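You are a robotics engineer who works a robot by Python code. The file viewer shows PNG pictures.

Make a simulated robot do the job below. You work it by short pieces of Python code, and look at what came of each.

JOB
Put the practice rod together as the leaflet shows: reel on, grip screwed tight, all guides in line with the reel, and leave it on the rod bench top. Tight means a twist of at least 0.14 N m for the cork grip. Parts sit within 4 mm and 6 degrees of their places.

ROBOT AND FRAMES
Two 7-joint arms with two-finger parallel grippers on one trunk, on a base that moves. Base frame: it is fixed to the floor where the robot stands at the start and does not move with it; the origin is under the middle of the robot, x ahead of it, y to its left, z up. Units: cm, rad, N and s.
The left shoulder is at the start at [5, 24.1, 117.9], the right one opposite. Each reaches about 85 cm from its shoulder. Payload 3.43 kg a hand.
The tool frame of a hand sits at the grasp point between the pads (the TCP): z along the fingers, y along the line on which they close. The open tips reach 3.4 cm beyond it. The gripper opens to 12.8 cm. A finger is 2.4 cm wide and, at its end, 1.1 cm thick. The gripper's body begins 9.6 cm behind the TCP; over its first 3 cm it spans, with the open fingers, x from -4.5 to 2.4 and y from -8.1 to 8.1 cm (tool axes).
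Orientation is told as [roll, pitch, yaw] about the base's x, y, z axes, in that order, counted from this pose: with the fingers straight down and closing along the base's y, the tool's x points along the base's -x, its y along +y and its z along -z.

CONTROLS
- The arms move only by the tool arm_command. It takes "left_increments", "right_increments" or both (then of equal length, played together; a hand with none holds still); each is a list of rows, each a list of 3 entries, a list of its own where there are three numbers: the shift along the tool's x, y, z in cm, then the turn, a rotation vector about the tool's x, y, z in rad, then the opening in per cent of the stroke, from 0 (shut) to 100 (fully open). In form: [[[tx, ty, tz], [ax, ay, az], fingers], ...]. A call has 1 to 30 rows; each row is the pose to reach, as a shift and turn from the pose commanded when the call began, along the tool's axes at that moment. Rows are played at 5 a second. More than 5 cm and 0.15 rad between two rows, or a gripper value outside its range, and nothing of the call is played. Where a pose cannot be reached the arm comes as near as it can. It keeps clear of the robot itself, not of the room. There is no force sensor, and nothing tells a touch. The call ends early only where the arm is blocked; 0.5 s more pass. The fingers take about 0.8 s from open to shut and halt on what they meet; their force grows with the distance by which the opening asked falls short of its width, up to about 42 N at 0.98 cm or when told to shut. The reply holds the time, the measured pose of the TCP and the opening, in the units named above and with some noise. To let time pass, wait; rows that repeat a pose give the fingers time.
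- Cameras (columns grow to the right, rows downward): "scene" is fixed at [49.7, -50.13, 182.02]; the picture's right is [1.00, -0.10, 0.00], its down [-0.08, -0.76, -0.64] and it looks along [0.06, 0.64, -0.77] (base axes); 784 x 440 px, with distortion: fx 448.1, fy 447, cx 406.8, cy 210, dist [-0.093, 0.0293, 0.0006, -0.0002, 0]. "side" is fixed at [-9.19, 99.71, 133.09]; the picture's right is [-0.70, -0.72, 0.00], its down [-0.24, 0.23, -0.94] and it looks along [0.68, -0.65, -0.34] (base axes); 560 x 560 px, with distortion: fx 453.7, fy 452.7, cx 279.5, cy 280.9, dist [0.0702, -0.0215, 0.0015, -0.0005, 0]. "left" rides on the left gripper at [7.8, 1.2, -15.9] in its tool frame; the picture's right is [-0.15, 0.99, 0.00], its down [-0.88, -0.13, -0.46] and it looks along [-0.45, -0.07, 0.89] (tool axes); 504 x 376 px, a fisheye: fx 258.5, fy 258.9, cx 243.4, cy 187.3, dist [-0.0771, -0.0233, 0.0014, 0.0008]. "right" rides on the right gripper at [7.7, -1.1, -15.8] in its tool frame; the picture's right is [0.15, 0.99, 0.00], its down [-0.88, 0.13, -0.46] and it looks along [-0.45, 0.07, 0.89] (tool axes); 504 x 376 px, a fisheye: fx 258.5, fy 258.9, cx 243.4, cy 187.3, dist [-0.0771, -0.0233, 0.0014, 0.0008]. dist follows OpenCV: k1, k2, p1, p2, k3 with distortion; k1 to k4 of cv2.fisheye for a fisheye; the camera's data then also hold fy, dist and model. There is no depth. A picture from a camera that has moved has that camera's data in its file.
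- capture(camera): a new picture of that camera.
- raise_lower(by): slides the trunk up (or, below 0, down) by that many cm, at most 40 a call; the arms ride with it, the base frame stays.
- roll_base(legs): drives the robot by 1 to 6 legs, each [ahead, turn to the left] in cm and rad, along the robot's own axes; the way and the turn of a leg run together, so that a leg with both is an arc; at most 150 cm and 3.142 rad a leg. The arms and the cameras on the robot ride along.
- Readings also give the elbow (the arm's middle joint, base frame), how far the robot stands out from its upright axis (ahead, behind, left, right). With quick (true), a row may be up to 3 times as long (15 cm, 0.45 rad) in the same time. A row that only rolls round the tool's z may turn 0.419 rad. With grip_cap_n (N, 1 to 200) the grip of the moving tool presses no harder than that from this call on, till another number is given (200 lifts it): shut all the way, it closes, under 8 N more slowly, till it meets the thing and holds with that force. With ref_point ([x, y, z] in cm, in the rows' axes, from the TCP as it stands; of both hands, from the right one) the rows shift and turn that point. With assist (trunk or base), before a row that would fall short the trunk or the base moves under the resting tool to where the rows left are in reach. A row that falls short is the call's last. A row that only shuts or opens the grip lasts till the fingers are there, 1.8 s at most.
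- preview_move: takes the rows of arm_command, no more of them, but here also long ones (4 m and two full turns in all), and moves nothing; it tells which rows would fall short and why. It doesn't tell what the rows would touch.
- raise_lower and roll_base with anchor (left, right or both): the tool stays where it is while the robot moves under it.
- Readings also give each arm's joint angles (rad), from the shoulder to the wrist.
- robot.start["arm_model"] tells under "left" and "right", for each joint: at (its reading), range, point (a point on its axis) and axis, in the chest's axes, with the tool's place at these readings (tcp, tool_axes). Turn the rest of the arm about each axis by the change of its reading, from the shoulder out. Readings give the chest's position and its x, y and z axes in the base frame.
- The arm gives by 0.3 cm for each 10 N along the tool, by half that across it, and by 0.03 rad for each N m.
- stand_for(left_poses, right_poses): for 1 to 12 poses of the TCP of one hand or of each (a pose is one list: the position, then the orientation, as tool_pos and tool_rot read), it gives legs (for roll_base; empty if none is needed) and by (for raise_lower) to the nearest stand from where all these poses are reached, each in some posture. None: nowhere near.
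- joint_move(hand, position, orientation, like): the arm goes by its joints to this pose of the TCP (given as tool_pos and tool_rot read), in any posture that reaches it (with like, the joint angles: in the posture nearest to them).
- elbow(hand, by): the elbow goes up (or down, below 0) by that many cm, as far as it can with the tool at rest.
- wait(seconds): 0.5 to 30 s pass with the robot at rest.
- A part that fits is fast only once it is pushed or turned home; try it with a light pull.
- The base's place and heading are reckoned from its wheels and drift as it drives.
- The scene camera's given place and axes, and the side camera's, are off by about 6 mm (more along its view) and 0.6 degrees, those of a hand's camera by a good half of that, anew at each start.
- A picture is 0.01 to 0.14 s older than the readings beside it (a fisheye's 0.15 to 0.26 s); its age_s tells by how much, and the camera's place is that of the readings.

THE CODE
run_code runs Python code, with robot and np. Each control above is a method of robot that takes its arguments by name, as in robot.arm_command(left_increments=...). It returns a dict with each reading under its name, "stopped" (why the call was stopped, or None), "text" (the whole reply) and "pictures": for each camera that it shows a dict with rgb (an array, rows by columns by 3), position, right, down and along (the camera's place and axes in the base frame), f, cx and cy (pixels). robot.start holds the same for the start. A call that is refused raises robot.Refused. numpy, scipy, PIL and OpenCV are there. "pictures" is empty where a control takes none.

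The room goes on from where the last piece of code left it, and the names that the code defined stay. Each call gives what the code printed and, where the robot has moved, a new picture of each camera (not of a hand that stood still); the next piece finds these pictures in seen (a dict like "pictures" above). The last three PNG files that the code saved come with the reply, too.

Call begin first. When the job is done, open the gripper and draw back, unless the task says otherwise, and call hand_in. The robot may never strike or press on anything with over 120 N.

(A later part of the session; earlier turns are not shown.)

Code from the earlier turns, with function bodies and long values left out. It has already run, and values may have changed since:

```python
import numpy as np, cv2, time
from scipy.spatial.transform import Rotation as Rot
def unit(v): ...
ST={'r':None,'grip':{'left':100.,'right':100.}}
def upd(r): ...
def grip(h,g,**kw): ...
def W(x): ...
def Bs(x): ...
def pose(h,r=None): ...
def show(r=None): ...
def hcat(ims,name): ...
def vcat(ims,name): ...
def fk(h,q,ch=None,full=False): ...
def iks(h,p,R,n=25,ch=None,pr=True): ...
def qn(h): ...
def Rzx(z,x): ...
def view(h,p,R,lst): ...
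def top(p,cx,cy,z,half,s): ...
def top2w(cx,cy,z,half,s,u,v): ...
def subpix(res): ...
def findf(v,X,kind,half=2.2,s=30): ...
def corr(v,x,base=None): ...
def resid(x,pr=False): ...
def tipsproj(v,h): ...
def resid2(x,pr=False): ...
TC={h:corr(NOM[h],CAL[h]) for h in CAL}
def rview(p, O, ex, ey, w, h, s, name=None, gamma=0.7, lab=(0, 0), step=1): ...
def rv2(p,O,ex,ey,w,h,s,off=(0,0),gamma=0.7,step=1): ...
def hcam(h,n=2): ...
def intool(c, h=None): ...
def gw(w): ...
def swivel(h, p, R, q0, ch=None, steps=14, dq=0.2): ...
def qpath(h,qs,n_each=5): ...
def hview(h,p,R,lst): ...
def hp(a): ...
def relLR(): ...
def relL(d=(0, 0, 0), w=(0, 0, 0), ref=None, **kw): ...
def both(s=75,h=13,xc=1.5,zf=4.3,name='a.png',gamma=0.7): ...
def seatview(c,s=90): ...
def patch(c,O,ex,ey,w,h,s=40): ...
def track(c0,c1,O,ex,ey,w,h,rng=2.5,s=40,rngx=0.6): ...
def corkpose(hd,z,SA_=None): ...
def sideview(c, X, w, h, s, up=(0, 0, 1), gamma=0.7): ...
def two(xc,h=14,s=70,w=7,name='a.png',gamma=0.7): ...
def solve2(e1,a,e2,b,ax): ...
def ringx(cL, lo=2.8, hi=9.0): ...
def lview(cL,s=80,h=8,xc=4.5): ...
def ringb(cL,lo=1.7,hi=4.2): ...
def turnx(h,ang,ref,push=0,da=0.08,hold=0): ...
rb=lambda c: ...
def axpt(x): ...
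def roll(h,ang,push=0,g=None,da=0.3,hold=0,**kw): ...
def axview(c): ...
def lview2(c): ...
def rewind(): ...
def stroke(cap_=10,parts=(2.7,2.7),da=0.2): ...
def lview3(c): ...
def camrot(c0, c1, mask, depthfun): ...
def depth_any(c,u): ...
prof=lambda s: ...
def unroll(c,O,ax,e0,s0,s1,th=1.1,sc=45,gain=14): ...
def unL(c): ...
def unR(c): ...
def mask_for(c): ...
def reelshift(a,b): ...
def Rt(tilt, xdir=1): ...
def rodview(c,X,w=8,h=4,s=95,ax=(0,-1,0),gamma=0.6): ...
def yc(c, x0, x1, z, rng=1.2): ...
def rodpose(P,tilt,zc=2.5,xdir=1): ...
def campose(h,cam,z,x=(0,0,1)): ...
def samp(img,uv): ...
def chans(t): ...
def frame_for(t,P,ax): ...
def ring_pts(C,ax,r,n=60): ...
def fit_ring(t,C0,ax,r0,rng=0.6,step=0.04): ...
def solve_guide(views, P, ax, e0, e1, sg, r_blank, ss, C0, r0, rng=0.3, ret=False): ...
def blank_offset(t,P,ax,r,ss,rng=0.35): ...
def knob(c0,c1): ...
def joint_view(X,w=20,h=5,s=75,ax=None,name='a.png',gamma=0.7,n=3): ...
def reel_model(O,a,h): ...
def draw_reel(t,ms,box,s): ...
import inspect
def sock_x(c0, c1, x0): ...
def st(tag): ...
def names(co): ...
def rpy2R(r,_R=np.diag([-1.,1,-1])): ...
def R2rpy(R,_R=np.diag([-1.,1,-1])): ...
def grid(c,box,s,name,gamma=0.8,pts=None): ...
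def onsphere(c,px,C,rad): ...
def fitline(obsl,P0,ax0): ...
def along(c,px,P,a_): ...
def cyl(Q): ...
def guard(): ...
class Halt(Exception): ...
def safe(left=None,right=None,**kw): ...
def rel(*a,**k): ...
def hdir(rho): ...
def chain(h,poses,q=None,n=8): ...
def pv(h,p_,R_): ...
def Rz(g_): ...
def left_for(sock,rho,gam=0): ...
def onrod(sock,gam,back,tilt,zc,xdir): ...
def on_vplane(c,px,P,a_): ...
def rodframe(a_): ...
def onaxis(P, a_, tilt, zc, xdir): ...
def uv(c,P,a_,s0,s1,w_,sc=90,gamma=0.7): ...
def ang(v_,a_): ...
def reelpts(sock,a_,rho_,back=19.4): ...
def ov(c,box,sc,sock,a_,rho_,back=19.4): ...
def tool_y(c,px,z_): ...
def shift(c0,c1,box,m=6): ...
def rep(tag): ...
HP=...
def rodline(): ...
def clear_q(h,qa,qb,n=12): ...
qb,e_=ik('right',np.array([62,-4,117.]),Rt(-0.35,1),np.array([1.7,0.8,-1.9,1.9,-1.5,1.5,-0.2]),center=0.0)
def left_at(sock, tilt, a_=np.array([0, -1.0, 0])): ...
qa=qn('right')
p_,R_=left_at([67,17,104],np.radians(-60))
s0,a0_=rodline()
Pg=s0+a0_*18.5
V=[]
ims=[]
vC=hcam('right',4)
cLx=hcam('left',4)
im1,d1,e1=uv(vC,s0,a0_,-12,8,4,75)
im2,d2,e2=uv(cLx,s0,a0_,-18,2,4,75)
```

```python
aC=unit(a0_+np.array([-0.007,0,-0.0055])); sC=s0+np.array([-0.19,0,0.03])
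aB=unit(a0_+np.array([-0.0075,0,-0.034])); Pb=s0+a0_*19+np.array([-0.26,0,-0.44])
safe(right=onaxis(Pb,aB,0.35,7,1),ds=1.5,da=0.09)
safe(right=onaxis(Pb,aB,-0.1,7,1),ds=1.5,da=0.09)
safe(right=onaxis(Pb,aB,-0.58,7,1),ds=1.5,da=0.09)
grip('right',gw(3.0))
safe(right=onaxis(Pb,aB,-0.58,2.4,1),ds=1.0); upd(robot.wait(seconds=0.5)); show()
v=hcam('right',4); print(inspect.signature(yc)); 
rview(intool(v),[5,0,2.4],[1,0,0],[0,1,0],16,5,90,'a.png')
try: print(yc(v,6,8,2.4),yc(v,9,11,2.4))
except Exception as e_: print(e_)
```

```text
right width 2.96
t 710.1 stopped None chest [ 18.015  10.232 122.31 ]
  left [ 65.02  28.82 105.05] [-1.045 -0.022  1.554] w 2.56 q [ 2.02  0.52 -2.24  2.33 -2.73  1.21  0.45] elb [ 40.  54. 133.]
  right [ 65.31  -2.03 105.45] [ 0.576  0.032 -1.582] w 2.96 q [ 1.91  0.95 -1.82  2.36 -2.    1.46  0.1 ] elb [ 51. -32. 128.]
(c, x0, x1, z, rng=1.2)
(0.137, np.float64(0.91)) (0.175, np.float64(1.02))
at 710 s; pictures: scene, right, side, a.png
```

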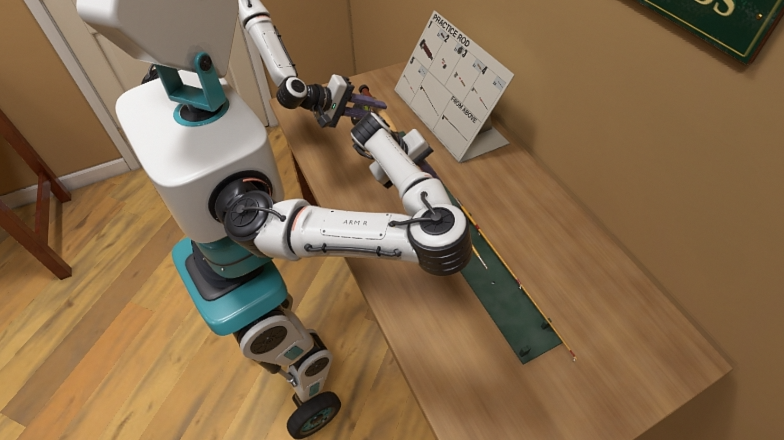

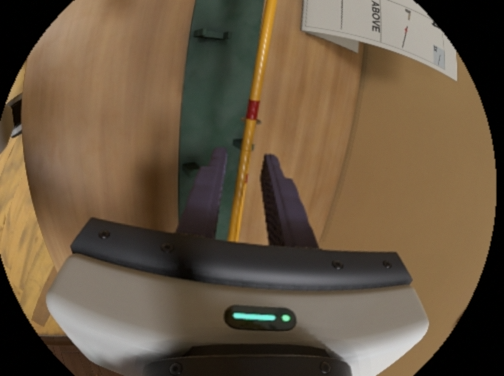

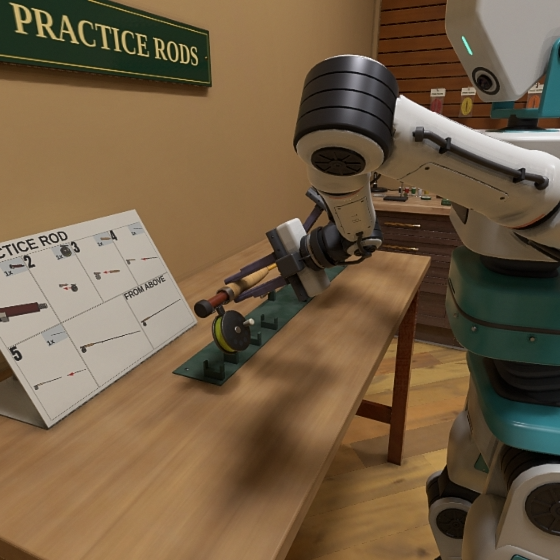

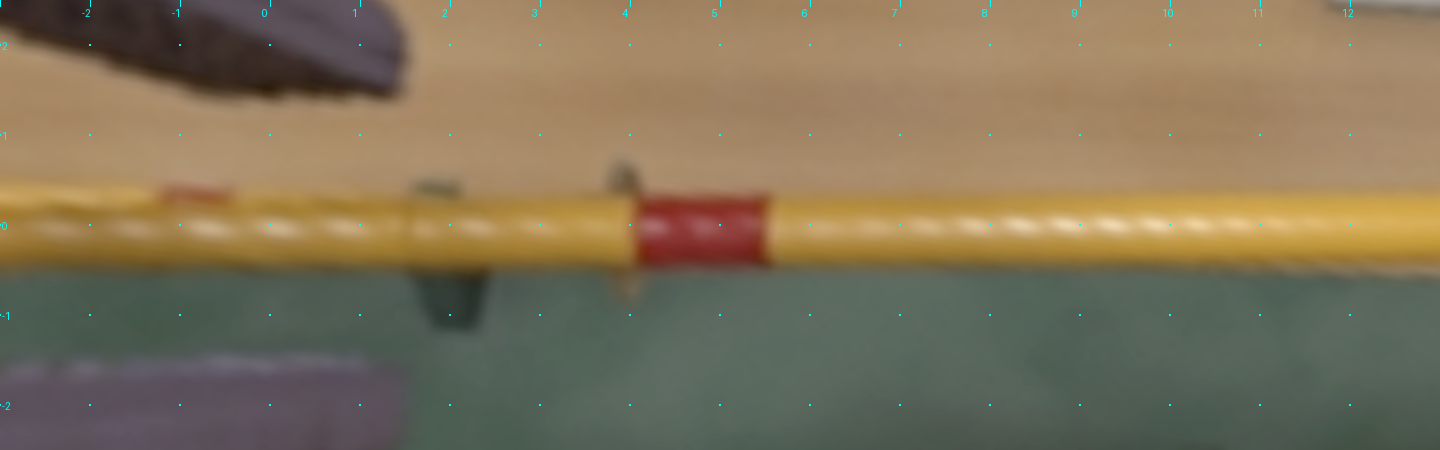

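```python
vG0=v
safe(right=onaxis(Pb,aB,-0.58,8,1),ds=1.2)
safe(right=onaxis(Pb,aB,0.3,8,1),ds=1.5,da=0.09)
pL,RL=pose('left'); dL=np.array([-3,-6,0.]); safe(left=(pL+dL,RL),ds=1.0); upd(robot.wait(seconds=0.5))
dL=pose('left')[0]-pL; sC=sC+dL; Pb=Pb+dL; s0=s0+dL
grip('right',gw(9))
chain('right',[onaxis(sC-aC*1.0,aC,t_,7,1) for t_ in(0.25,0.72)])
VR=[]
for t_ in(0.25,0.37,0.62,0.72):
    try: safe(right=onaxis(sC-aC*1.0,aC,t_,7,1),ds=1.5,da=0.09)
    except Halt as e_: print('halt',e_); break
    upd(robot.wait(seconds=0.5)); VR.append(hcam('right',4))
show()
ims=[]
for v in VR:
    im,d_,e_=uv(v,sC,aC,-25,-9,6,45,0.6); ims.append(im); print('view',(ang(d_,aC)+180)%360-180,'D',(sC-v['position'])@d_)
vcat([hcat(ims[i:i+2],None) for i in range(0,len(ims),2)],'a.png')
```

```text
right width 9.06
   right [ 1.87  0.33 -1.69  1.28 -1.06  1.73 -0.39] err 0.00 elbow [ 57. -15. 131.] wrist [ 71.  12. 134.]
   right [ 1.7  -0.16 -2.43  0.12 -0.3   2.01 -0.98] err 0.14 elbow [ 56.  -0. 125.] wrist [ 84.  11. 127.]
PREVIEW: right hand would fall short: row 2 (row 2: joint 6 at its end (1 is at the shoulder); short by 0.5 cm and 0.07 rad; no clear posture reaches the last pose from here; it does with the base 10.0 cm ahead and 0.0 to the left; it does with the tool turned by [0.192, -0.122, -0.122] rad about the base axes; with assist the robot looks for a place from which the rows are in reach)
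halt not in reach
t 724.6 stopped None chest [ 17.934  10.189 122.12 ]
  left [ 62.06  22.75 104.97] [-1.045 -0.022  1.554] w 2.56 q [ 1.97  0.31 -2.13  2.36 -2.62  1.42  0.55] elb [ 44.  48. 133.]
  right [ 67.86  11.88 109.47] [-0.621  0.004 -1.579] w 9.06 q [ 1.81  0.03 -2.03  0.58 -0.64  2.   -0.8 ] elb [ 57.  -6. 129.]
view 10.60952622798925 D 23.498258033538672
view 17.632041576674112 D 23.817944519173476
view 32.237813616372534 D 23.48780060220104
at 725 s; pictures: scene, right, left, side, a.png
```

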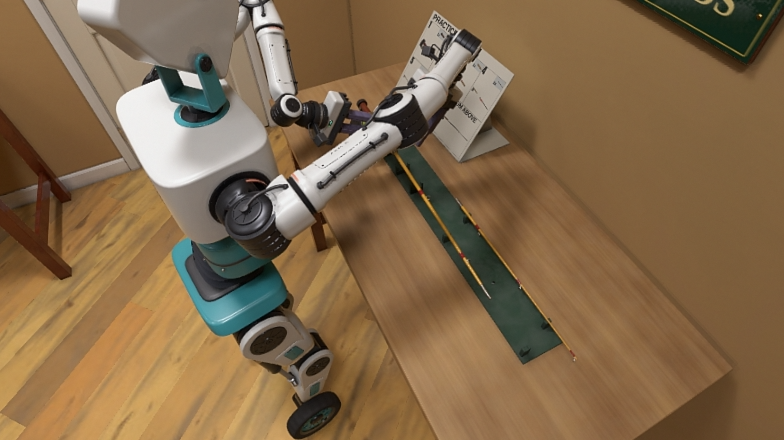

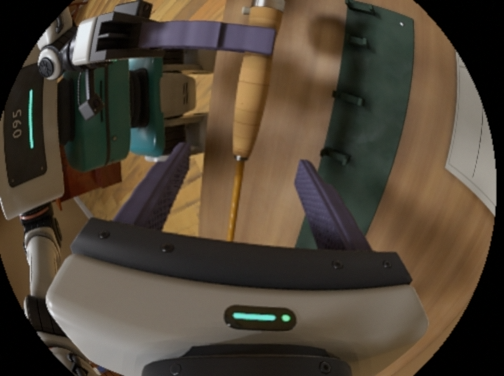

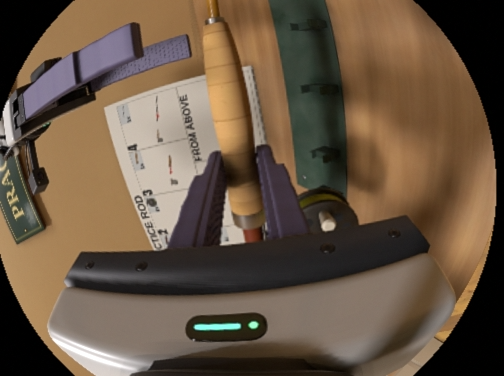

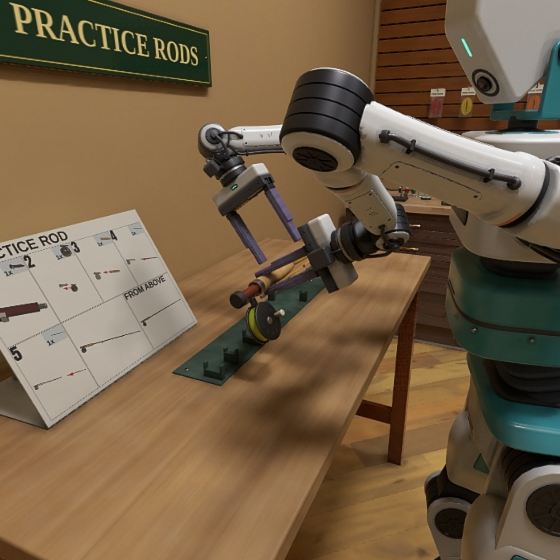

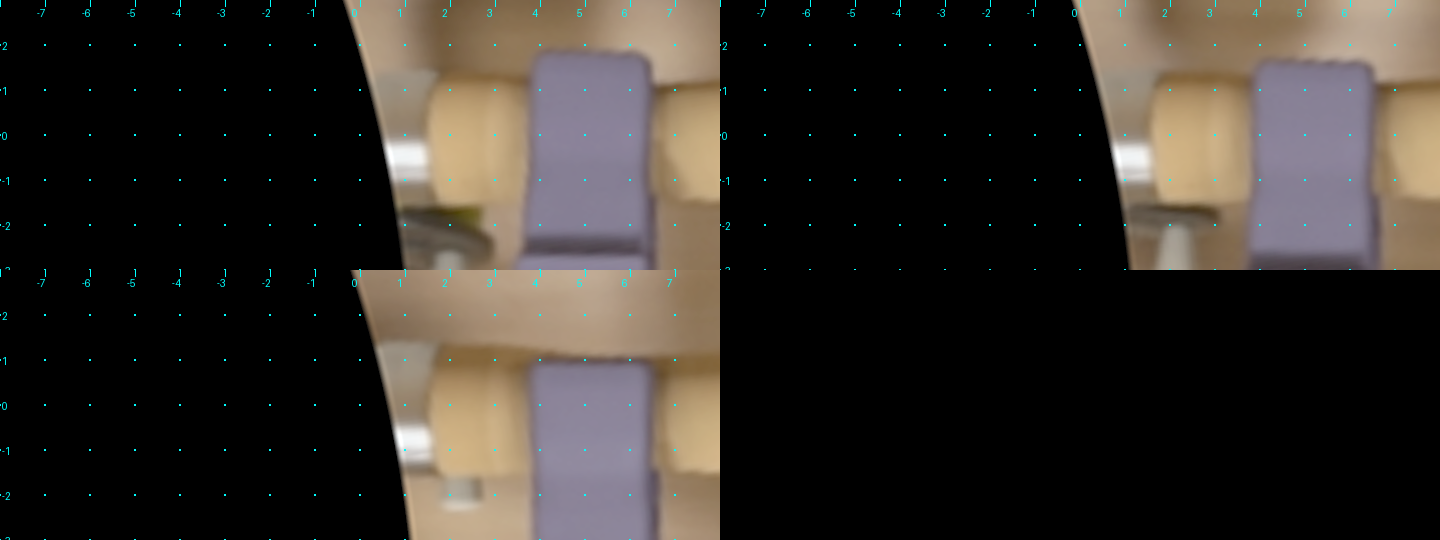

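```python
def lookpose(P,a_,tilt,pitch,rad):
    # right camera rad from the axis at P, looking along direction tilt, fingers pitched toward the butt
    R_=onaxis(P,a_,tilt,0,1)[1]; z_=R_[:,2]; R2=R_@Rot.from_rotvec([0,pitch,0]).as_matrix(); return np.array(P)-z_*rad-R2@TC['right']['position'],R2
def clearance(p_,R_,op=9):
    hp=HP.copy(); m_=np.abs(hp[:,1])==4; hp[m_,1]=np.sign(hp[m_,1])*(op/2+0.7); P_=p_+hp@R_.T
    pL_,RL_=pose('left'); lp=np.array([[x_,y_,z_] for x_ in(-1.2,1.2) for y_ in(-2.7,2.7) for z_ in np.arange(-9,3.5,1.)]+[[x_,y_,z_] for x_ in(-2.4,2.4) for y_ in np.arange(-8,8.1,2) for z_ in(-9.6,-15)]+[[x_,y_,z_] for x_ in(6,10) for y_ in(-1,3) for z_ in(-14.5,-19)])
    LP=pL_+lp@RL_.T; t_=np.clip((P_-sC)@aC,-24,45)
    return round(np.linalg.norm(P_[:,None]-LP[None],axis=2).min(),1),round(np.linalg.norm(P_-sC-t_[:,None]*aC,axis=1).min(),1)
tl_list=np.radians([40,34,22,14])
PS=[lookpose(sC-aC*4,aC,t_,0.5,25) for t_ in tl_list]
for p_,R_ in PS: print(p_.round(1),R_[:,2].round(2),clearance(p_,R_))
chain('right',PS); pv('right',*PS[0])
```

```text
[ 69.2  15.9 108.1] [-0.56  0.49 -0.67] (np.float64(3.6), np.float64(5.0))
[ 68.7  15.9 108.7] [-0.49  0.49 -0.72] (np.float64(3.4), np.float64(5.0))
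[ 67.6  15.9 109.6] [-0.32  0.49 -0.81] (np.float64(3.0), np.float64(5.0))
[ 66.8  15.9 110. ] [-0.21  0.49 -0.85] (np.float64(2.9), np.float64(5.0))
   right [ 1.73  0.3  -1.89  0.85 -0.45  1.61 -0.69] err 0.00 elbow [ 58. -14. 126.] wrist [ 82.   4. 124.]
   right [ 1.79  0.37 -1.9   1.02 -0.5   1.49 -0.68] err 0.00 elbow [ 58. -16. 128.] wrist [ 80.   4. 126.]
   right [ 1.91  0.47 -1.92  1.31 -0.62  1.27 -0.62] err 0.00 elbow [ 57. -19. 131.] wrist [ 75.   4. 129.]
   right [ 1.99  0.52 -1.95  1.48 -0.72  1.14 -0.57] err 0.00 elbow [ 56. -21. 133.] wrist [ 72.   4. 130.]
   preview every row is in reach
at 725 s; pictures: scene, side
```

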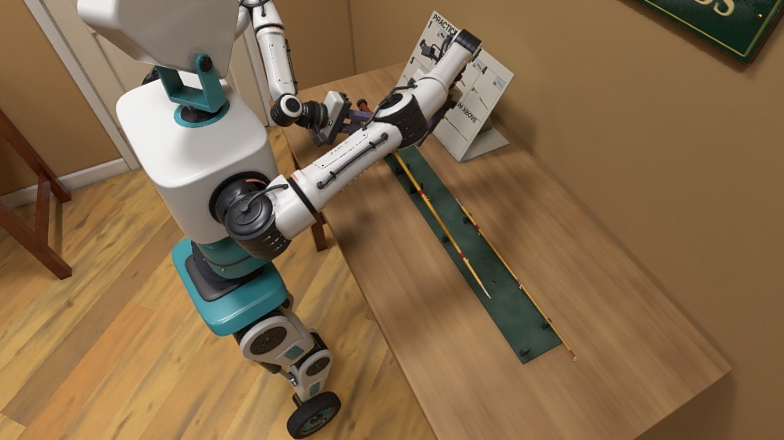

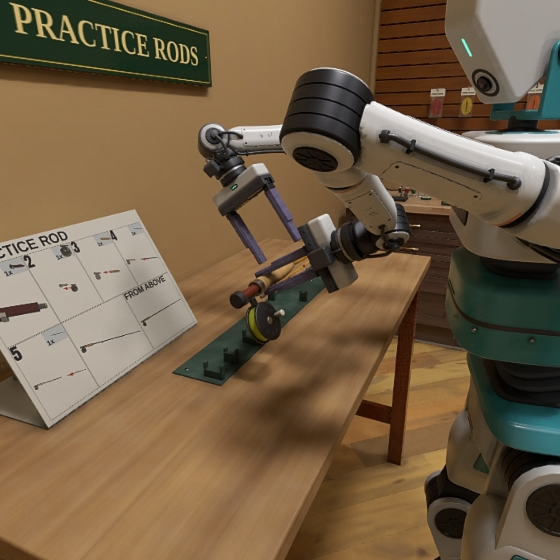

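```python
VR2=[]
for t_ in np.radians([40,46,32,18,12]):
    p_,R_=lookpose(sC-aC*3,aC,t_,0.52,25)
    try: safe(right=(p_,R_),ds=1.2,da=0.07)
    except Halt as e_:
        print('halt',e_)
        if 'reach' in str(e_): continue
        raise
    upd(robot.wait(seconds=0.5)); VR2.append(hcam('right',5))
show()
ims=[]
for v in VR2:
    im,d_,e_=uv(v,sC,aC,-25,-11,7,55,0.6); ims.append(im); print('view',(ang(d_,aC)+180)%360-180,'D',(sC-v['position'])@d_)
vcat([hcat(ims[i:i+2],None) for i in range(0,len(ims),2)],'a.png')
```

```text
t 733.0 stopped None chest [ 17.848  10.244 121.98 ]
  left [ 62.06  22.75 104.97] [-1.045 -0.022  1.554] w 2.56 q [ 1.97  0.31 -2.13  2.36 -2.62  1.42  0.54] elb [ 44.  48. 133.]
  right [ 66.58  15.31 110.17] [-0.241  0.517 -1.703] w 9.06 q [ 2.    0.57 -1.94  1.54 -0.75  1.09 -0.55] elb [ 55. -22. 132.]
view 40.38130358642428 D 25.137299015685567
view 45.78550309124299 D 25.02472976856283
view 32.15762967557856 D 24.825952480530276
view 17.57640792444809 D 24.92770996730155
view 11.900165780716662 D 25.052001561669503
at 733 s; pictures: scene, right, side, a.png
```

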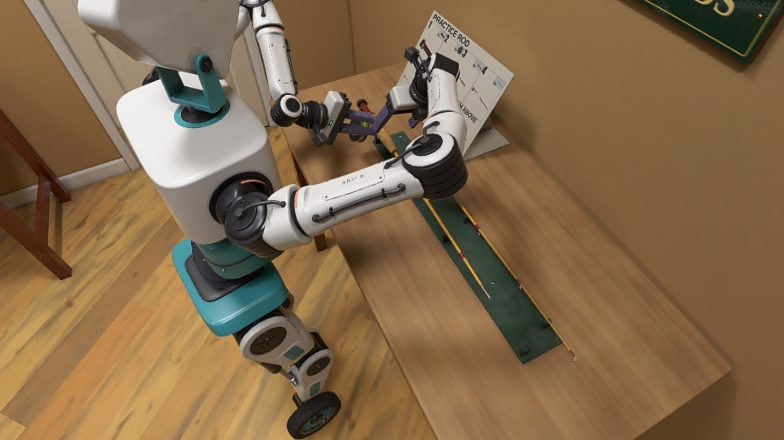

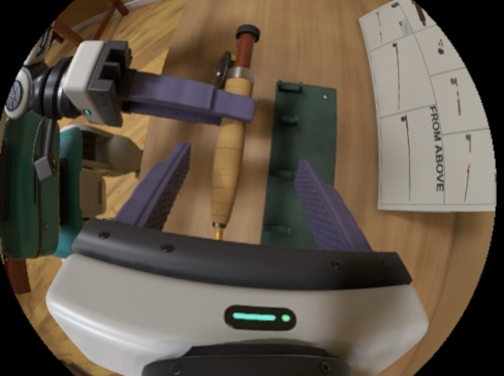

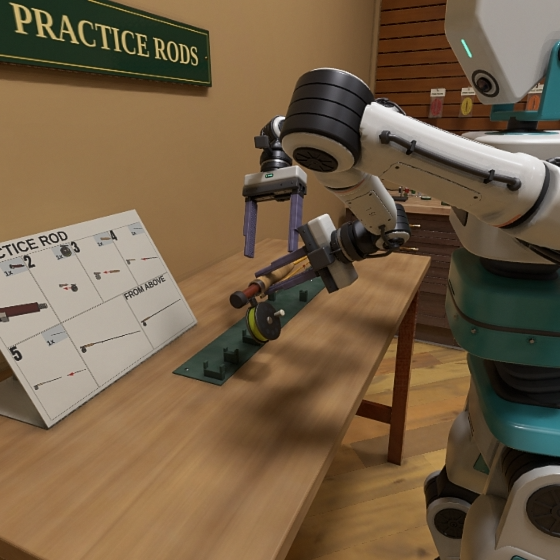

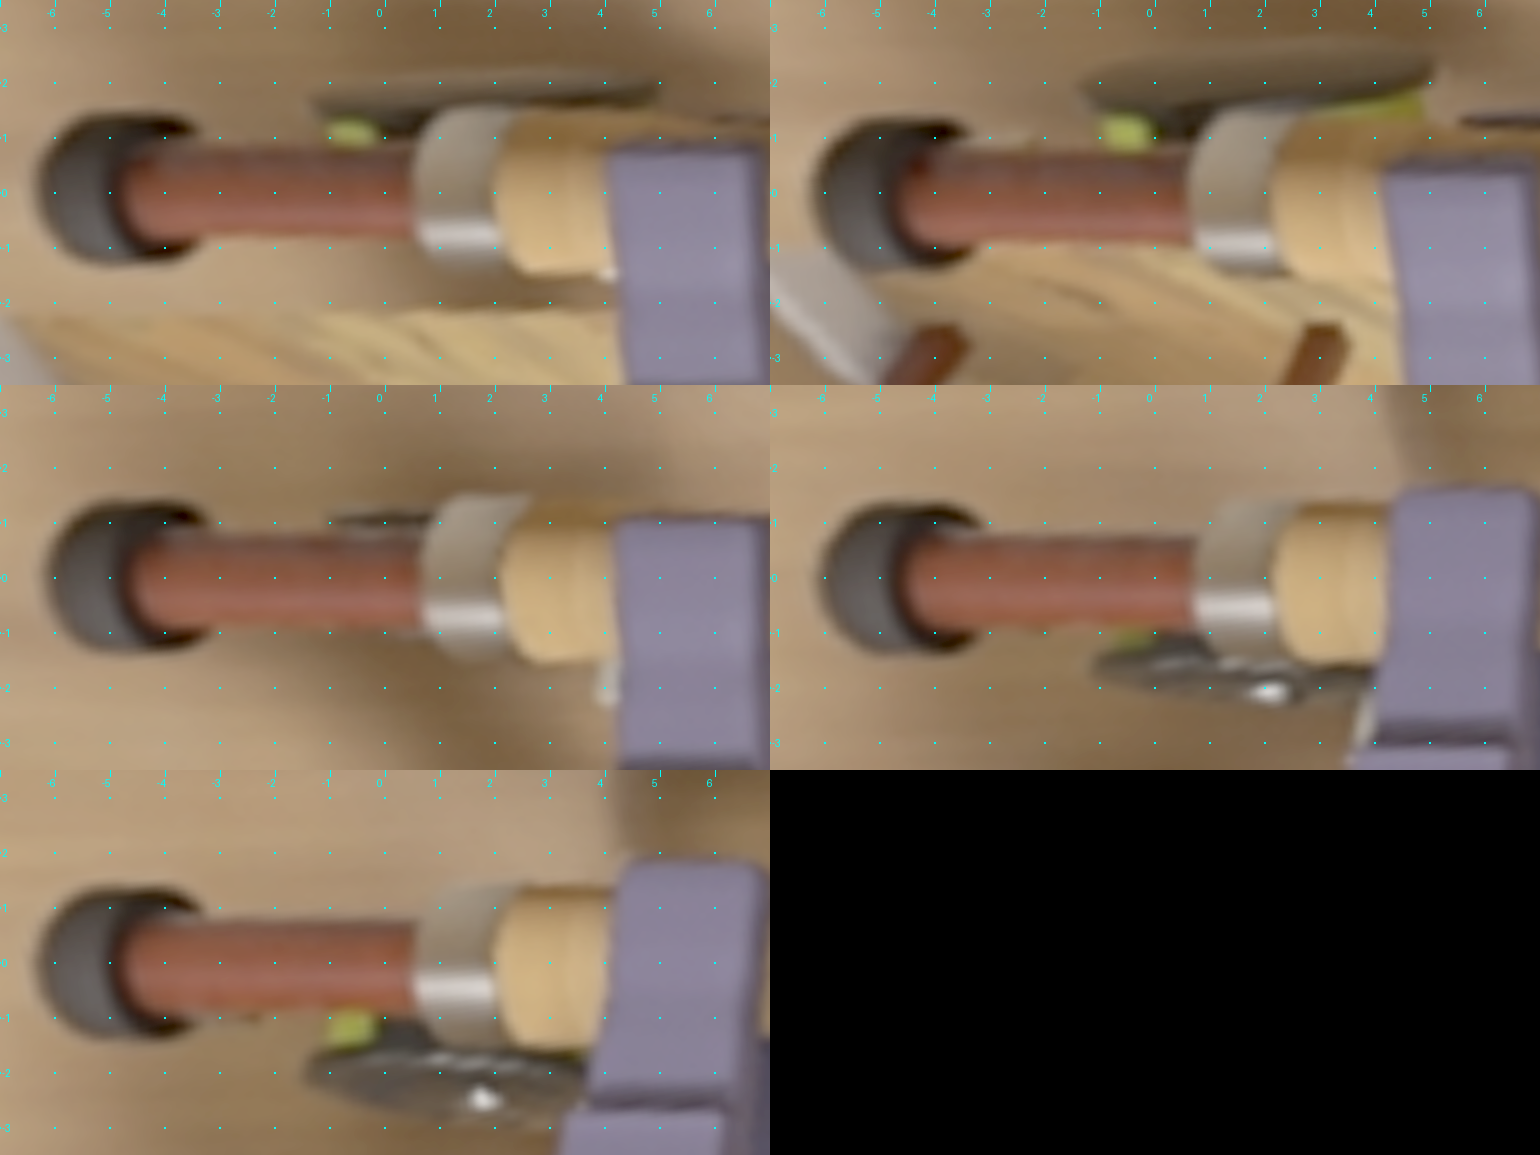

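```python
RHO=29.2
safe(right=onaxis(sC+aC*6,aC,0.25,9,1),ds=1.5,da=0.08)
pL,RL=pose('left'); safe(left=(pL+np.array([3,4,0.]),RL),ds=1.0); upd(robot.wait(seconds=0.5))
dL=pose('left')[0]-pL; sC=sC+dL; Pb=Pb+dL; s0=s0+dL
safe(right=onaxis(Pb,aB,0.2,8,1),ds=1.5,da=0.09)
safe(right=onaxis(Pb,aB,-0.2,8,1),ds=1.5,da=0.09)
safe(right=onaxis(Pb,aB,-0.58,7,1),ds=1.5,da=0.09)
grip('right',gw(3.0))
safe(right=onaxis(Pb,aB,-0.58,2.4,1),ds=1.0); upd(robot.wait(seconds=0.5)); show()
v=hcam('right',4)
rview(intool(v),[5,0,2.4],[1,0,0],[0,1,0],16,5,90,'a.png')
```

```text
off right [-0.021 -0.259  0.286] 0.008
right width 2.99
t 745.3 stopped None chest [ 17.884  10.144 122.08 ]
  left [ 65.    26.61 105.16] [-1.045 -0.022  1.554] w 2.56 q [ 2.01  0.45 -2.21  2.31 -2.68  1.26  0.47] elb [ 42.  52. 133.]
  right [ 65.21  -4.13 105.57] [ 0.583  0.035 -1.578] w 2.99 q [ 2.25  0.96 -2.18  2.4  -1.95  1.27  0.12] elb [ 48. -33. 133.]
at 745 s; pictures: scene, right, left, side, a.png
```

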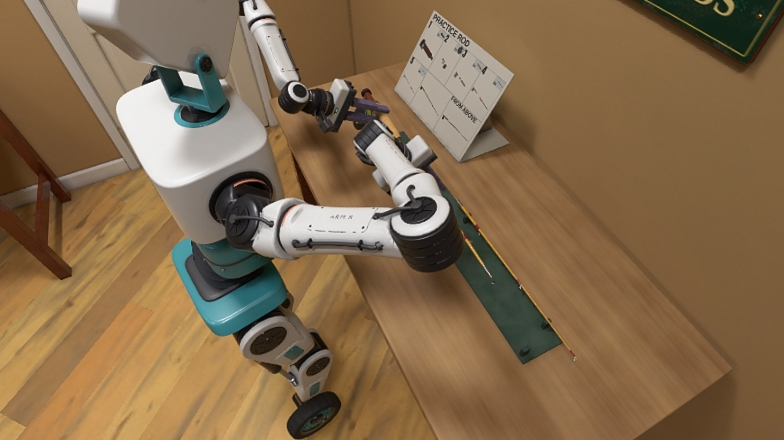

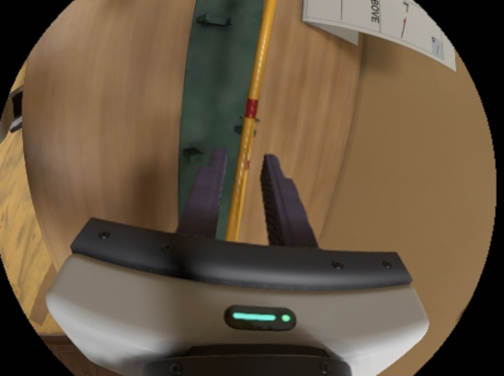

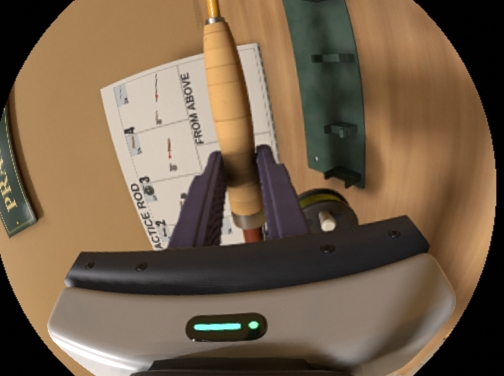

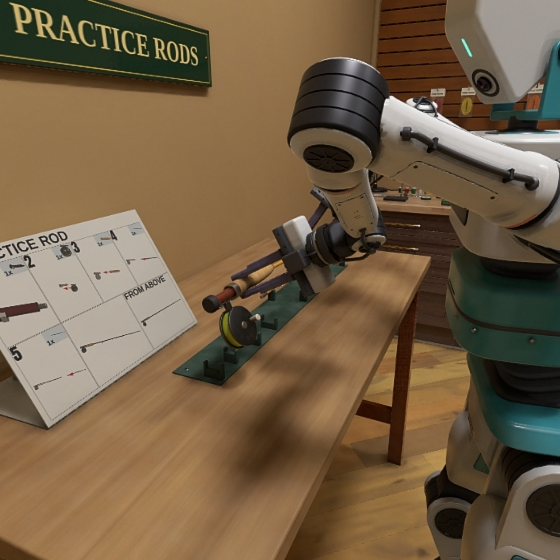

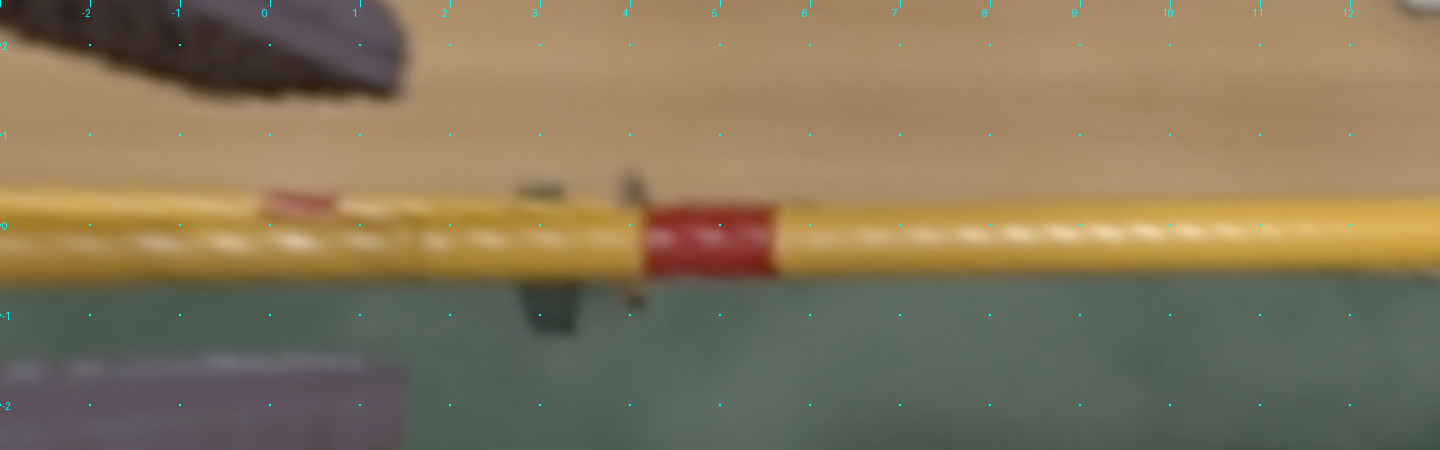

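```python
grip('right',gw(1.4)); grip('right',0,grip_cap_n=38); upd(robot.wait(seconds=0.5))
g0=hcam('right',4); l0=hcam('left',3)
pR,RR=pose('right'); Pn=pR+RR[:,2]*2.4; an=unit(Pn-sC); print('now',an,RR[:,0],'cork',aC)
wv=0.8*np.cross(an,aC); Rm=Rot.from_rotvec(wv).as_matrix(); print('turn',wv,'move',Rm@(pR-sC)+sC-pR)
rel('right',d=Rm@(pR-sC)+sC-pR,w=wv,ds=0.3); upd(robot.wait(seconds=0.5))
guard(); turnx('right',0.15,[0,0,2.4],da=0.05)
g1=hcam('right',4); l1=hcam('left',3); show()
print('knob',shift(l0,l1,(312,190,352,228)))
vcat([rview(intool(g_),[5,0,2.4],[1,0,0],[0,1,0],10,3,140,None) for g_ in(g0,g1)],'a.png')
hcat([grid(l_,(195,0,240,40),12,None) for l_ in(l0,l1)],'b.png')
```

```text
right width 1.35
right width 0.63
now [-0.013 -1.    -0.025] [0.008 0.999 0.033] cork [-0.011 -1.    -0.006]
turn [-0.016  0.     0.002] move [0.04  0.023 0.294]
t 750.7 stopped None chest [ 17.894  10.14  122.08 ]
  left [ 65.    26.61 105.16] [-1.044 -0.019  1.555] w 2.56 q [ 2.01  0.45 -2.21  2.31 -2.68  1.26  0.47] elb [ 41.  52. 133.]
  right [ 65.56  -4.19 105.89] [ 0.436  0.021 -1.576] w 0.63 q [ 2.25  0.95 -2.14  2.26 -1.72  1.26 -0.07] elb [ 48. -33. 134.]
knob [-0.02 -0.01  1.  ]
at 751 s; pictures: scene, right, side, a.png, b.png
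```

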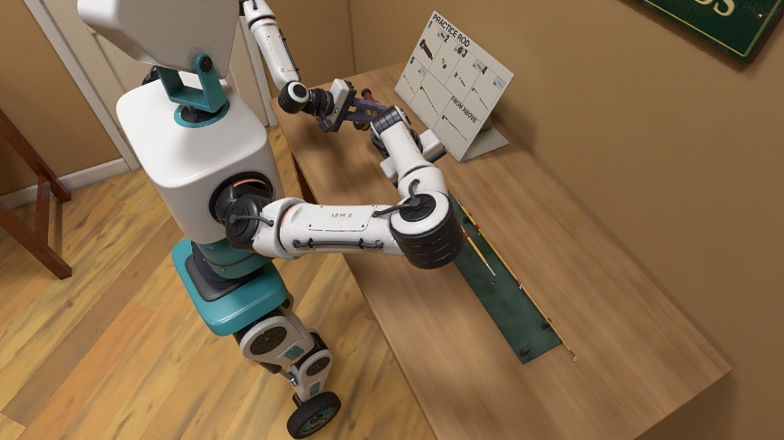

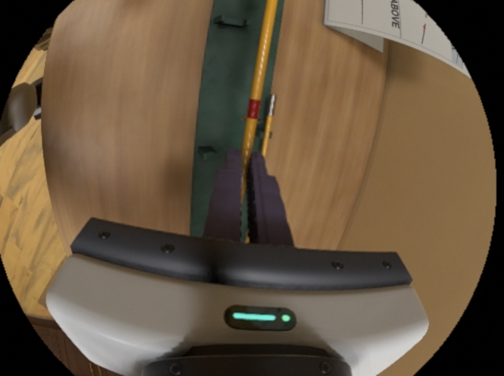

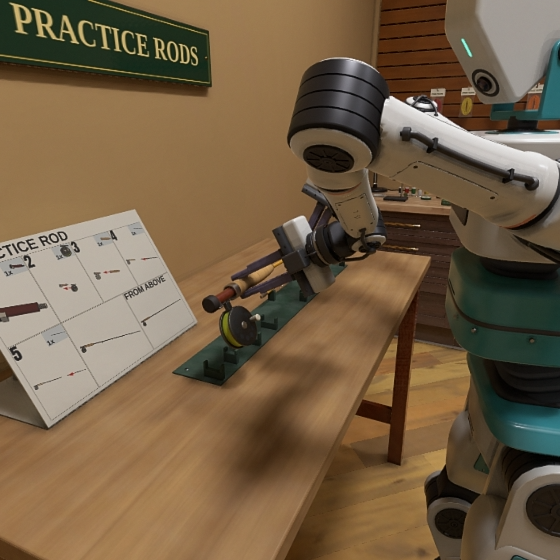

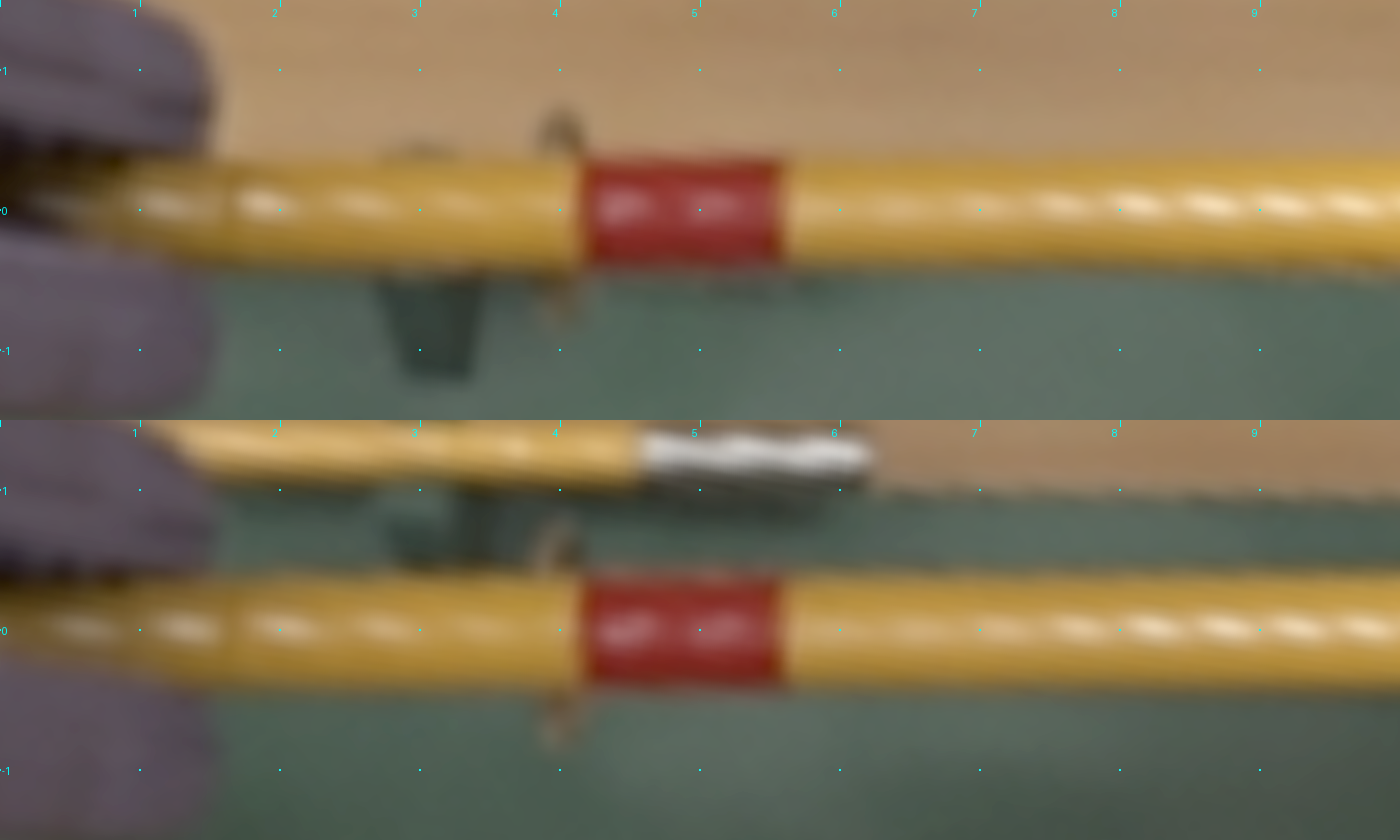

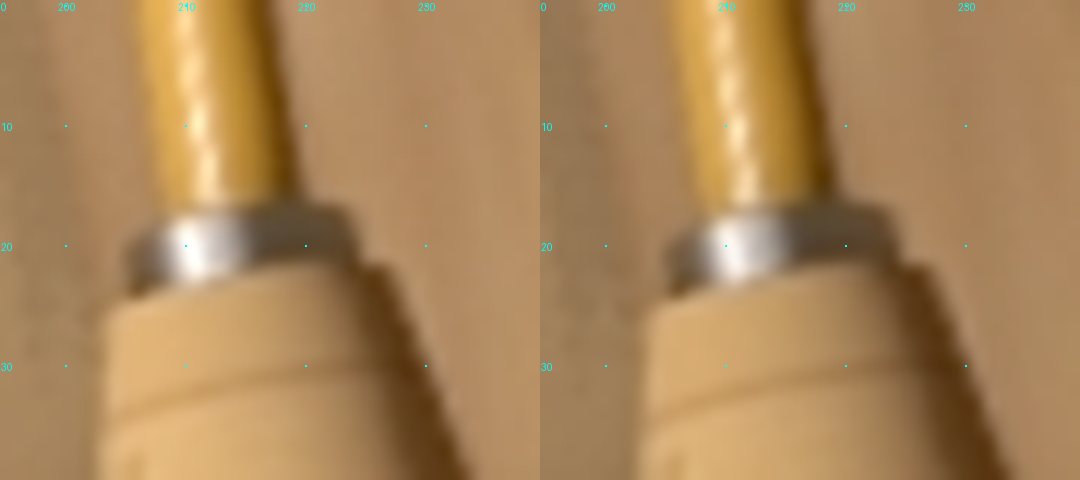

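```python
def tilt_of(h_,a_):
    return (ang(pose(h_)[1][:,2],a_)+180)%360-180
for i in range(3):
    guard(); r_=turnx('right',0.33,[0,0,2.4],da=0.06)
    assert r_ is not None and not r_['stopped']
    pR,RR=pose('right'); print('tilt',tilt_of('right',aC).round(2),'grip pt',(pR+RR[:,2]*2.4).round(2),'x',RR[:,0].round(3),'left',pose('left')[0],tilt_of('left',aC).round(2))
g2=hcam('right',6); l2=hcam('left',3); show()
print('knob',shift(l0,l2,(312,190,352,228)),'on cork axis at 19:',sC+aC*19)
rview(intool(g2),[4.5,0,2.4],[1,0,0],[0,1,0],5,3,250,'a.png')
hcat([grid(l_,(195,0,240,40),12,None) for l_ in(l0,l2)],'b.png')
```

```text
tilt -5.84 grip pt [ 66.42  -4.18 103.87] x [0.007 1.    0.02 ] left [ 65.     26.608 105.16 ] -59.82
tilt 13.07 grip pt [ 66.59  -4.16 103.77] x [0.008 1.    0.022] left [ 65.     26.608 105.15 ] -59.82
tilt 31.58 grip pt [ 66.59  -4.18 103.79] x [0.008 1.    0.024] left [ 65.013  26.613 105.15 ] -59.82
t 757.5 stopped None chest [ 17.846  10.019 122.15 ]
  left [ 65.01  26.61 105.15] [-1.044 -0.02   1.555] w 2.56 q [ 2.01  0.45 -2.21  2.31 -2.69  1.26  0.48] elb [ 42.  52. 133.]
  right [ 67.84  -4.24 105.83] [-0.551  0.024 -1.578] w 0.63 q [ 1.88  0.58 -2.03  1.16 -0.84  1.83 -0.85] elb [ 56. -23. 130.]
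knob [-0.19 -0.01  1.  ] on cork axis at 19: [ 66.593  -4.151 103.924]
at 758 s; pictures: scene, right, side, a.png, b.png
```

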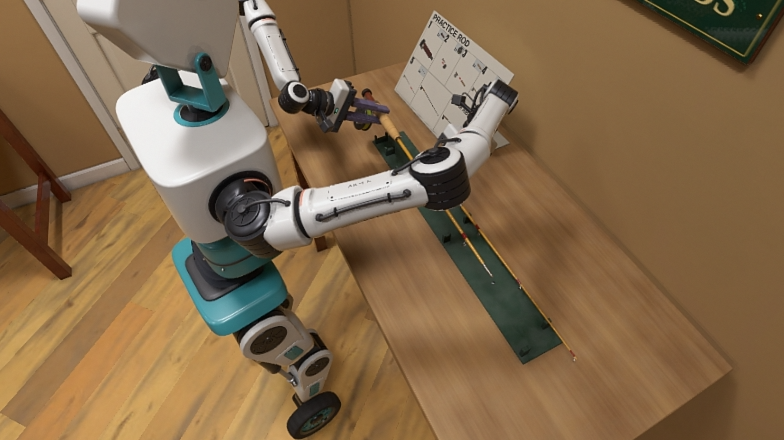

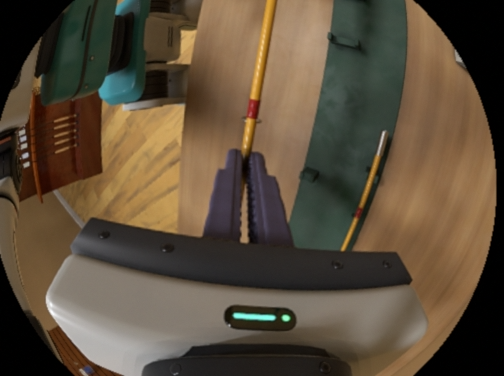

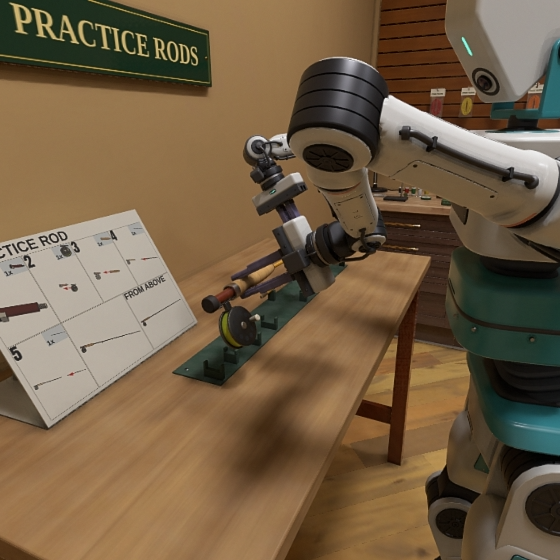

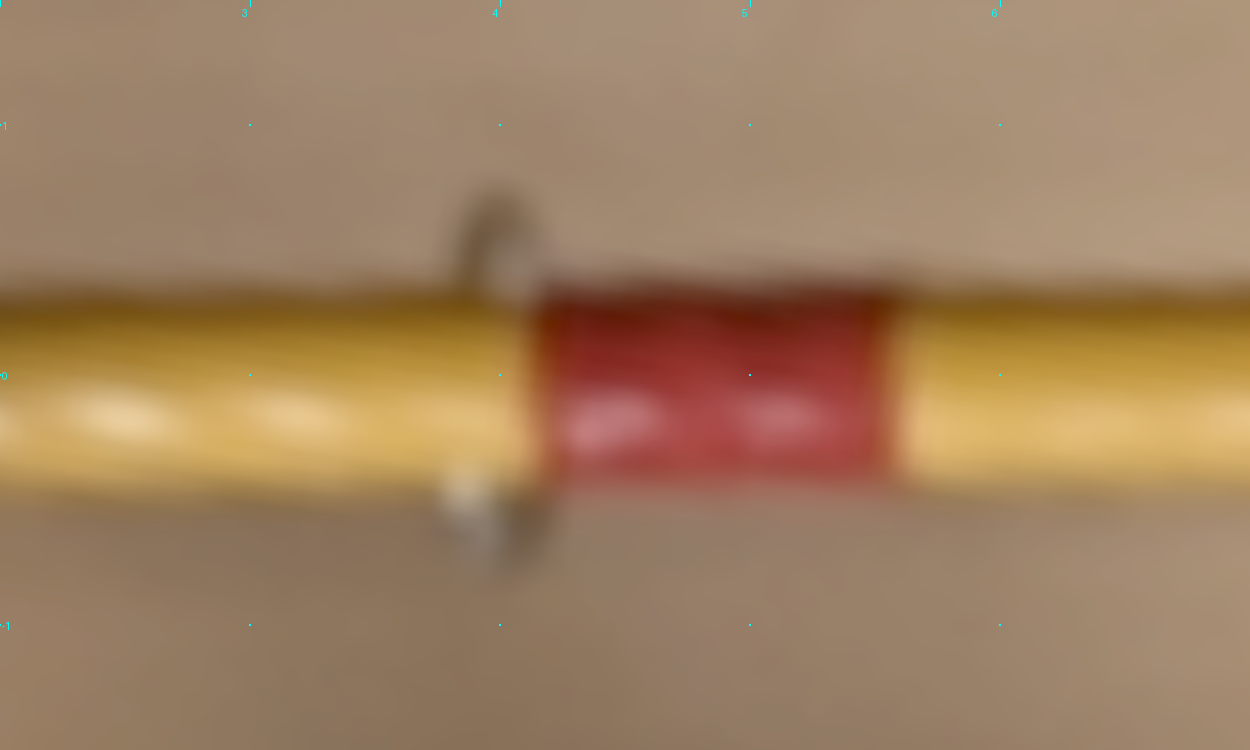

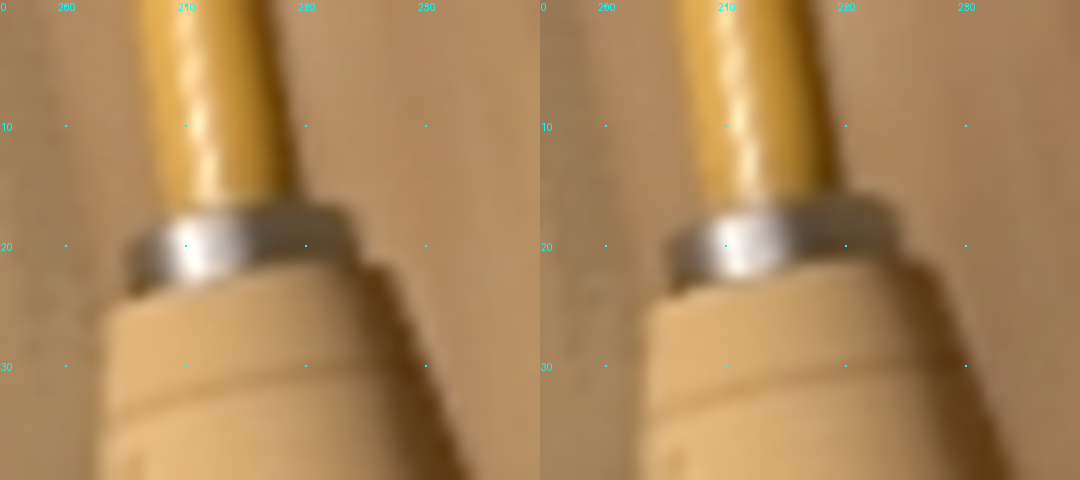

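```python
guard(); turnx('right',0.022,[0,0,2.4],da=0.03)
pR,RR=pose('right'); Pn=pR+RR[:,2]*2.4; wv=np.array([-0.01,0,0]); Rm=Rot.from_rotvec(wv).as_matrix()
rel('right',d=Rm@(pR-Pn)+Pn-pR+np.array([0,0,0.07]),w=wv,ds=0.3); upd(robot.wait(seconds=0.5))
print('tilt',tilt_of('right',aC))
pR0=pose('right')[0]; pL0=pose('left')[0]; lb=hcam('left',3); gb=hcam('right',3)
def state(tag):
    upd(robot.wait(seconds=0.5)); l_=hcam('left',3); g_=hcam('right',3)
    dl=track(lb,l_,np.array([72,28,87.3]),np.array([1.,0,0]),np.array([0,1.,0]),8,12,rng=1.5) if False else None
    print(tag,'R',(pose('right')[0]-pR0).round(2),'L',(pose('left')[0]-pL0).round(2),'wrap in R',shift(gb,g_,(244,95,262,125)),'knob in L',shift(lb,l_,(312,190,352,228)),'mat in L',shift(lb,l_,(305,50,362,190),10),'mat in R',shift(gb,g_,(325,28,365,55),16))
    return l_,g_
tot=0
for i in range(6):
    rel('right',d=-aC*0.22,ds=0.11); tot+=0.22; state('push %.2f'%tot)
    if (pose('left')[0]-pL0)[1]>0.26: break
```

```text
tilt 33.12087331546206
push 0.22 R [-0.01  0.05 -0.05] L [ 0.01 -0.    0.  ] wrap in R [-0.03 -0.02  1.  ] knob in L [-0.01  0.    1.  ] mat in L [0.17 0.02 1.  ] mat in R [-0.36  0.68  1.  ]
push 0.44 R [ 0.13  0.31 -0.02] L [ 0.   -0.02  0.01] wrap in R [-0.05 -0.04  1.  ] knob in L [-0.02  0.02  1.  ] mat in L [0.16 0.2  1.  ] mat in R [-0.62  2.24  1.  ]
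push 0.66 R [0.06 0.46 0.2 ] L [ 0.01 -0.01  0.01] wrap in R [-0.06 -0.04  1.  ] knob in L [-0.02  0.02  1.  ] mat in L [0.12 0.15 1.  ] mat in R [-0.78  3.4   1.  ]
push 0.88 R [ 0.09  0.53 -0.03] L [0.   0.06 0.  ] wrap in R [0.09 0.05 1.  ] knob in L [-0.03  0.26  1.  ] mat in L [-0.03 -0.46  0.99] mat in R [-1.71  3.91  1.  ]
push 1.10 R [0.1  0.81 0.05] L [-0.01  0.19 -0.07] wrap in R [0.09 0.06 1.  ] knob in L [-0.07  0.29  1.  ] mat in L [-0.22 -1.07  0.98] mat in R [-1.61  4.58  1.  ]
push 1.32 R [0.16 0.93 0.09] L [ 0.01  0.45 -0.07] wrap in R [0.08 0.07 1.  ] knob in L [-0.12  0.33  1.  ] mat in L [-0.26 -2.07  0.97] mat in R [-1.83  5.06  1.  ]
at 767 s; pictures: scene, right, side
```

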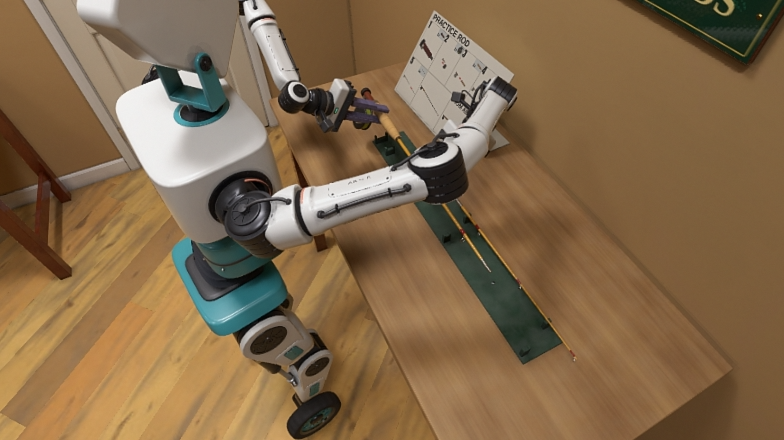

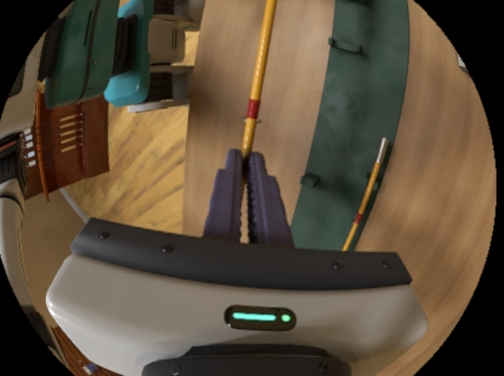

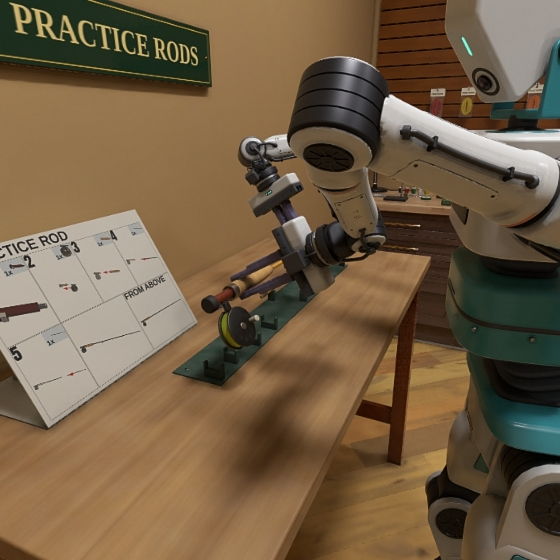

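```python
rel('right',d=aC*0.6,ds=0.2); state('neutral')
rel('right',d=aC*0.35,ds=0.12); state('pull')
rel('right',d=-aC*0.35,ds=0.12); l3,g3=state('neutral')
print(tilt_of('right',aC),tilt_of('left',aC))
rview(intool(g3),[4.5,0,2.4],[1,0,0],[0,1,0],5,3,250,'a.png')
```

```text
neutral R [0.11 0.54 0.15] L [-0.15  0.07  0.01] wrap in R [0.16 0.1  0.99] knob in L [-0.12  0.37  1.  ] mat in L [0.17 0.27 1.  ] mat in R [-1.11  3.18  1.  ]
pull R [-0.01  0.25 -0.02] L [-0.11 -0.02  0.07] wrap in R [0.23 0.17 0.99] knob in L [-0.11  0.37  1.  ] mat in L [0.23 1.08 0.99] mat in R [-0.62  2.43  1.  ]
neutral R [0.01 0.63 0.1 ] L [-0.09 -0.01  0.08] wrap in R [0.21 0.12 0.99] knob in L [-0.08  0.37  0.99] mat in L [0.03 0.34 1.  ] mat in R [-1.13  3.46  1.  ]
33.17516095669157 -59.93779442627431
at 771 s; pictures: scene, side, a.png
```

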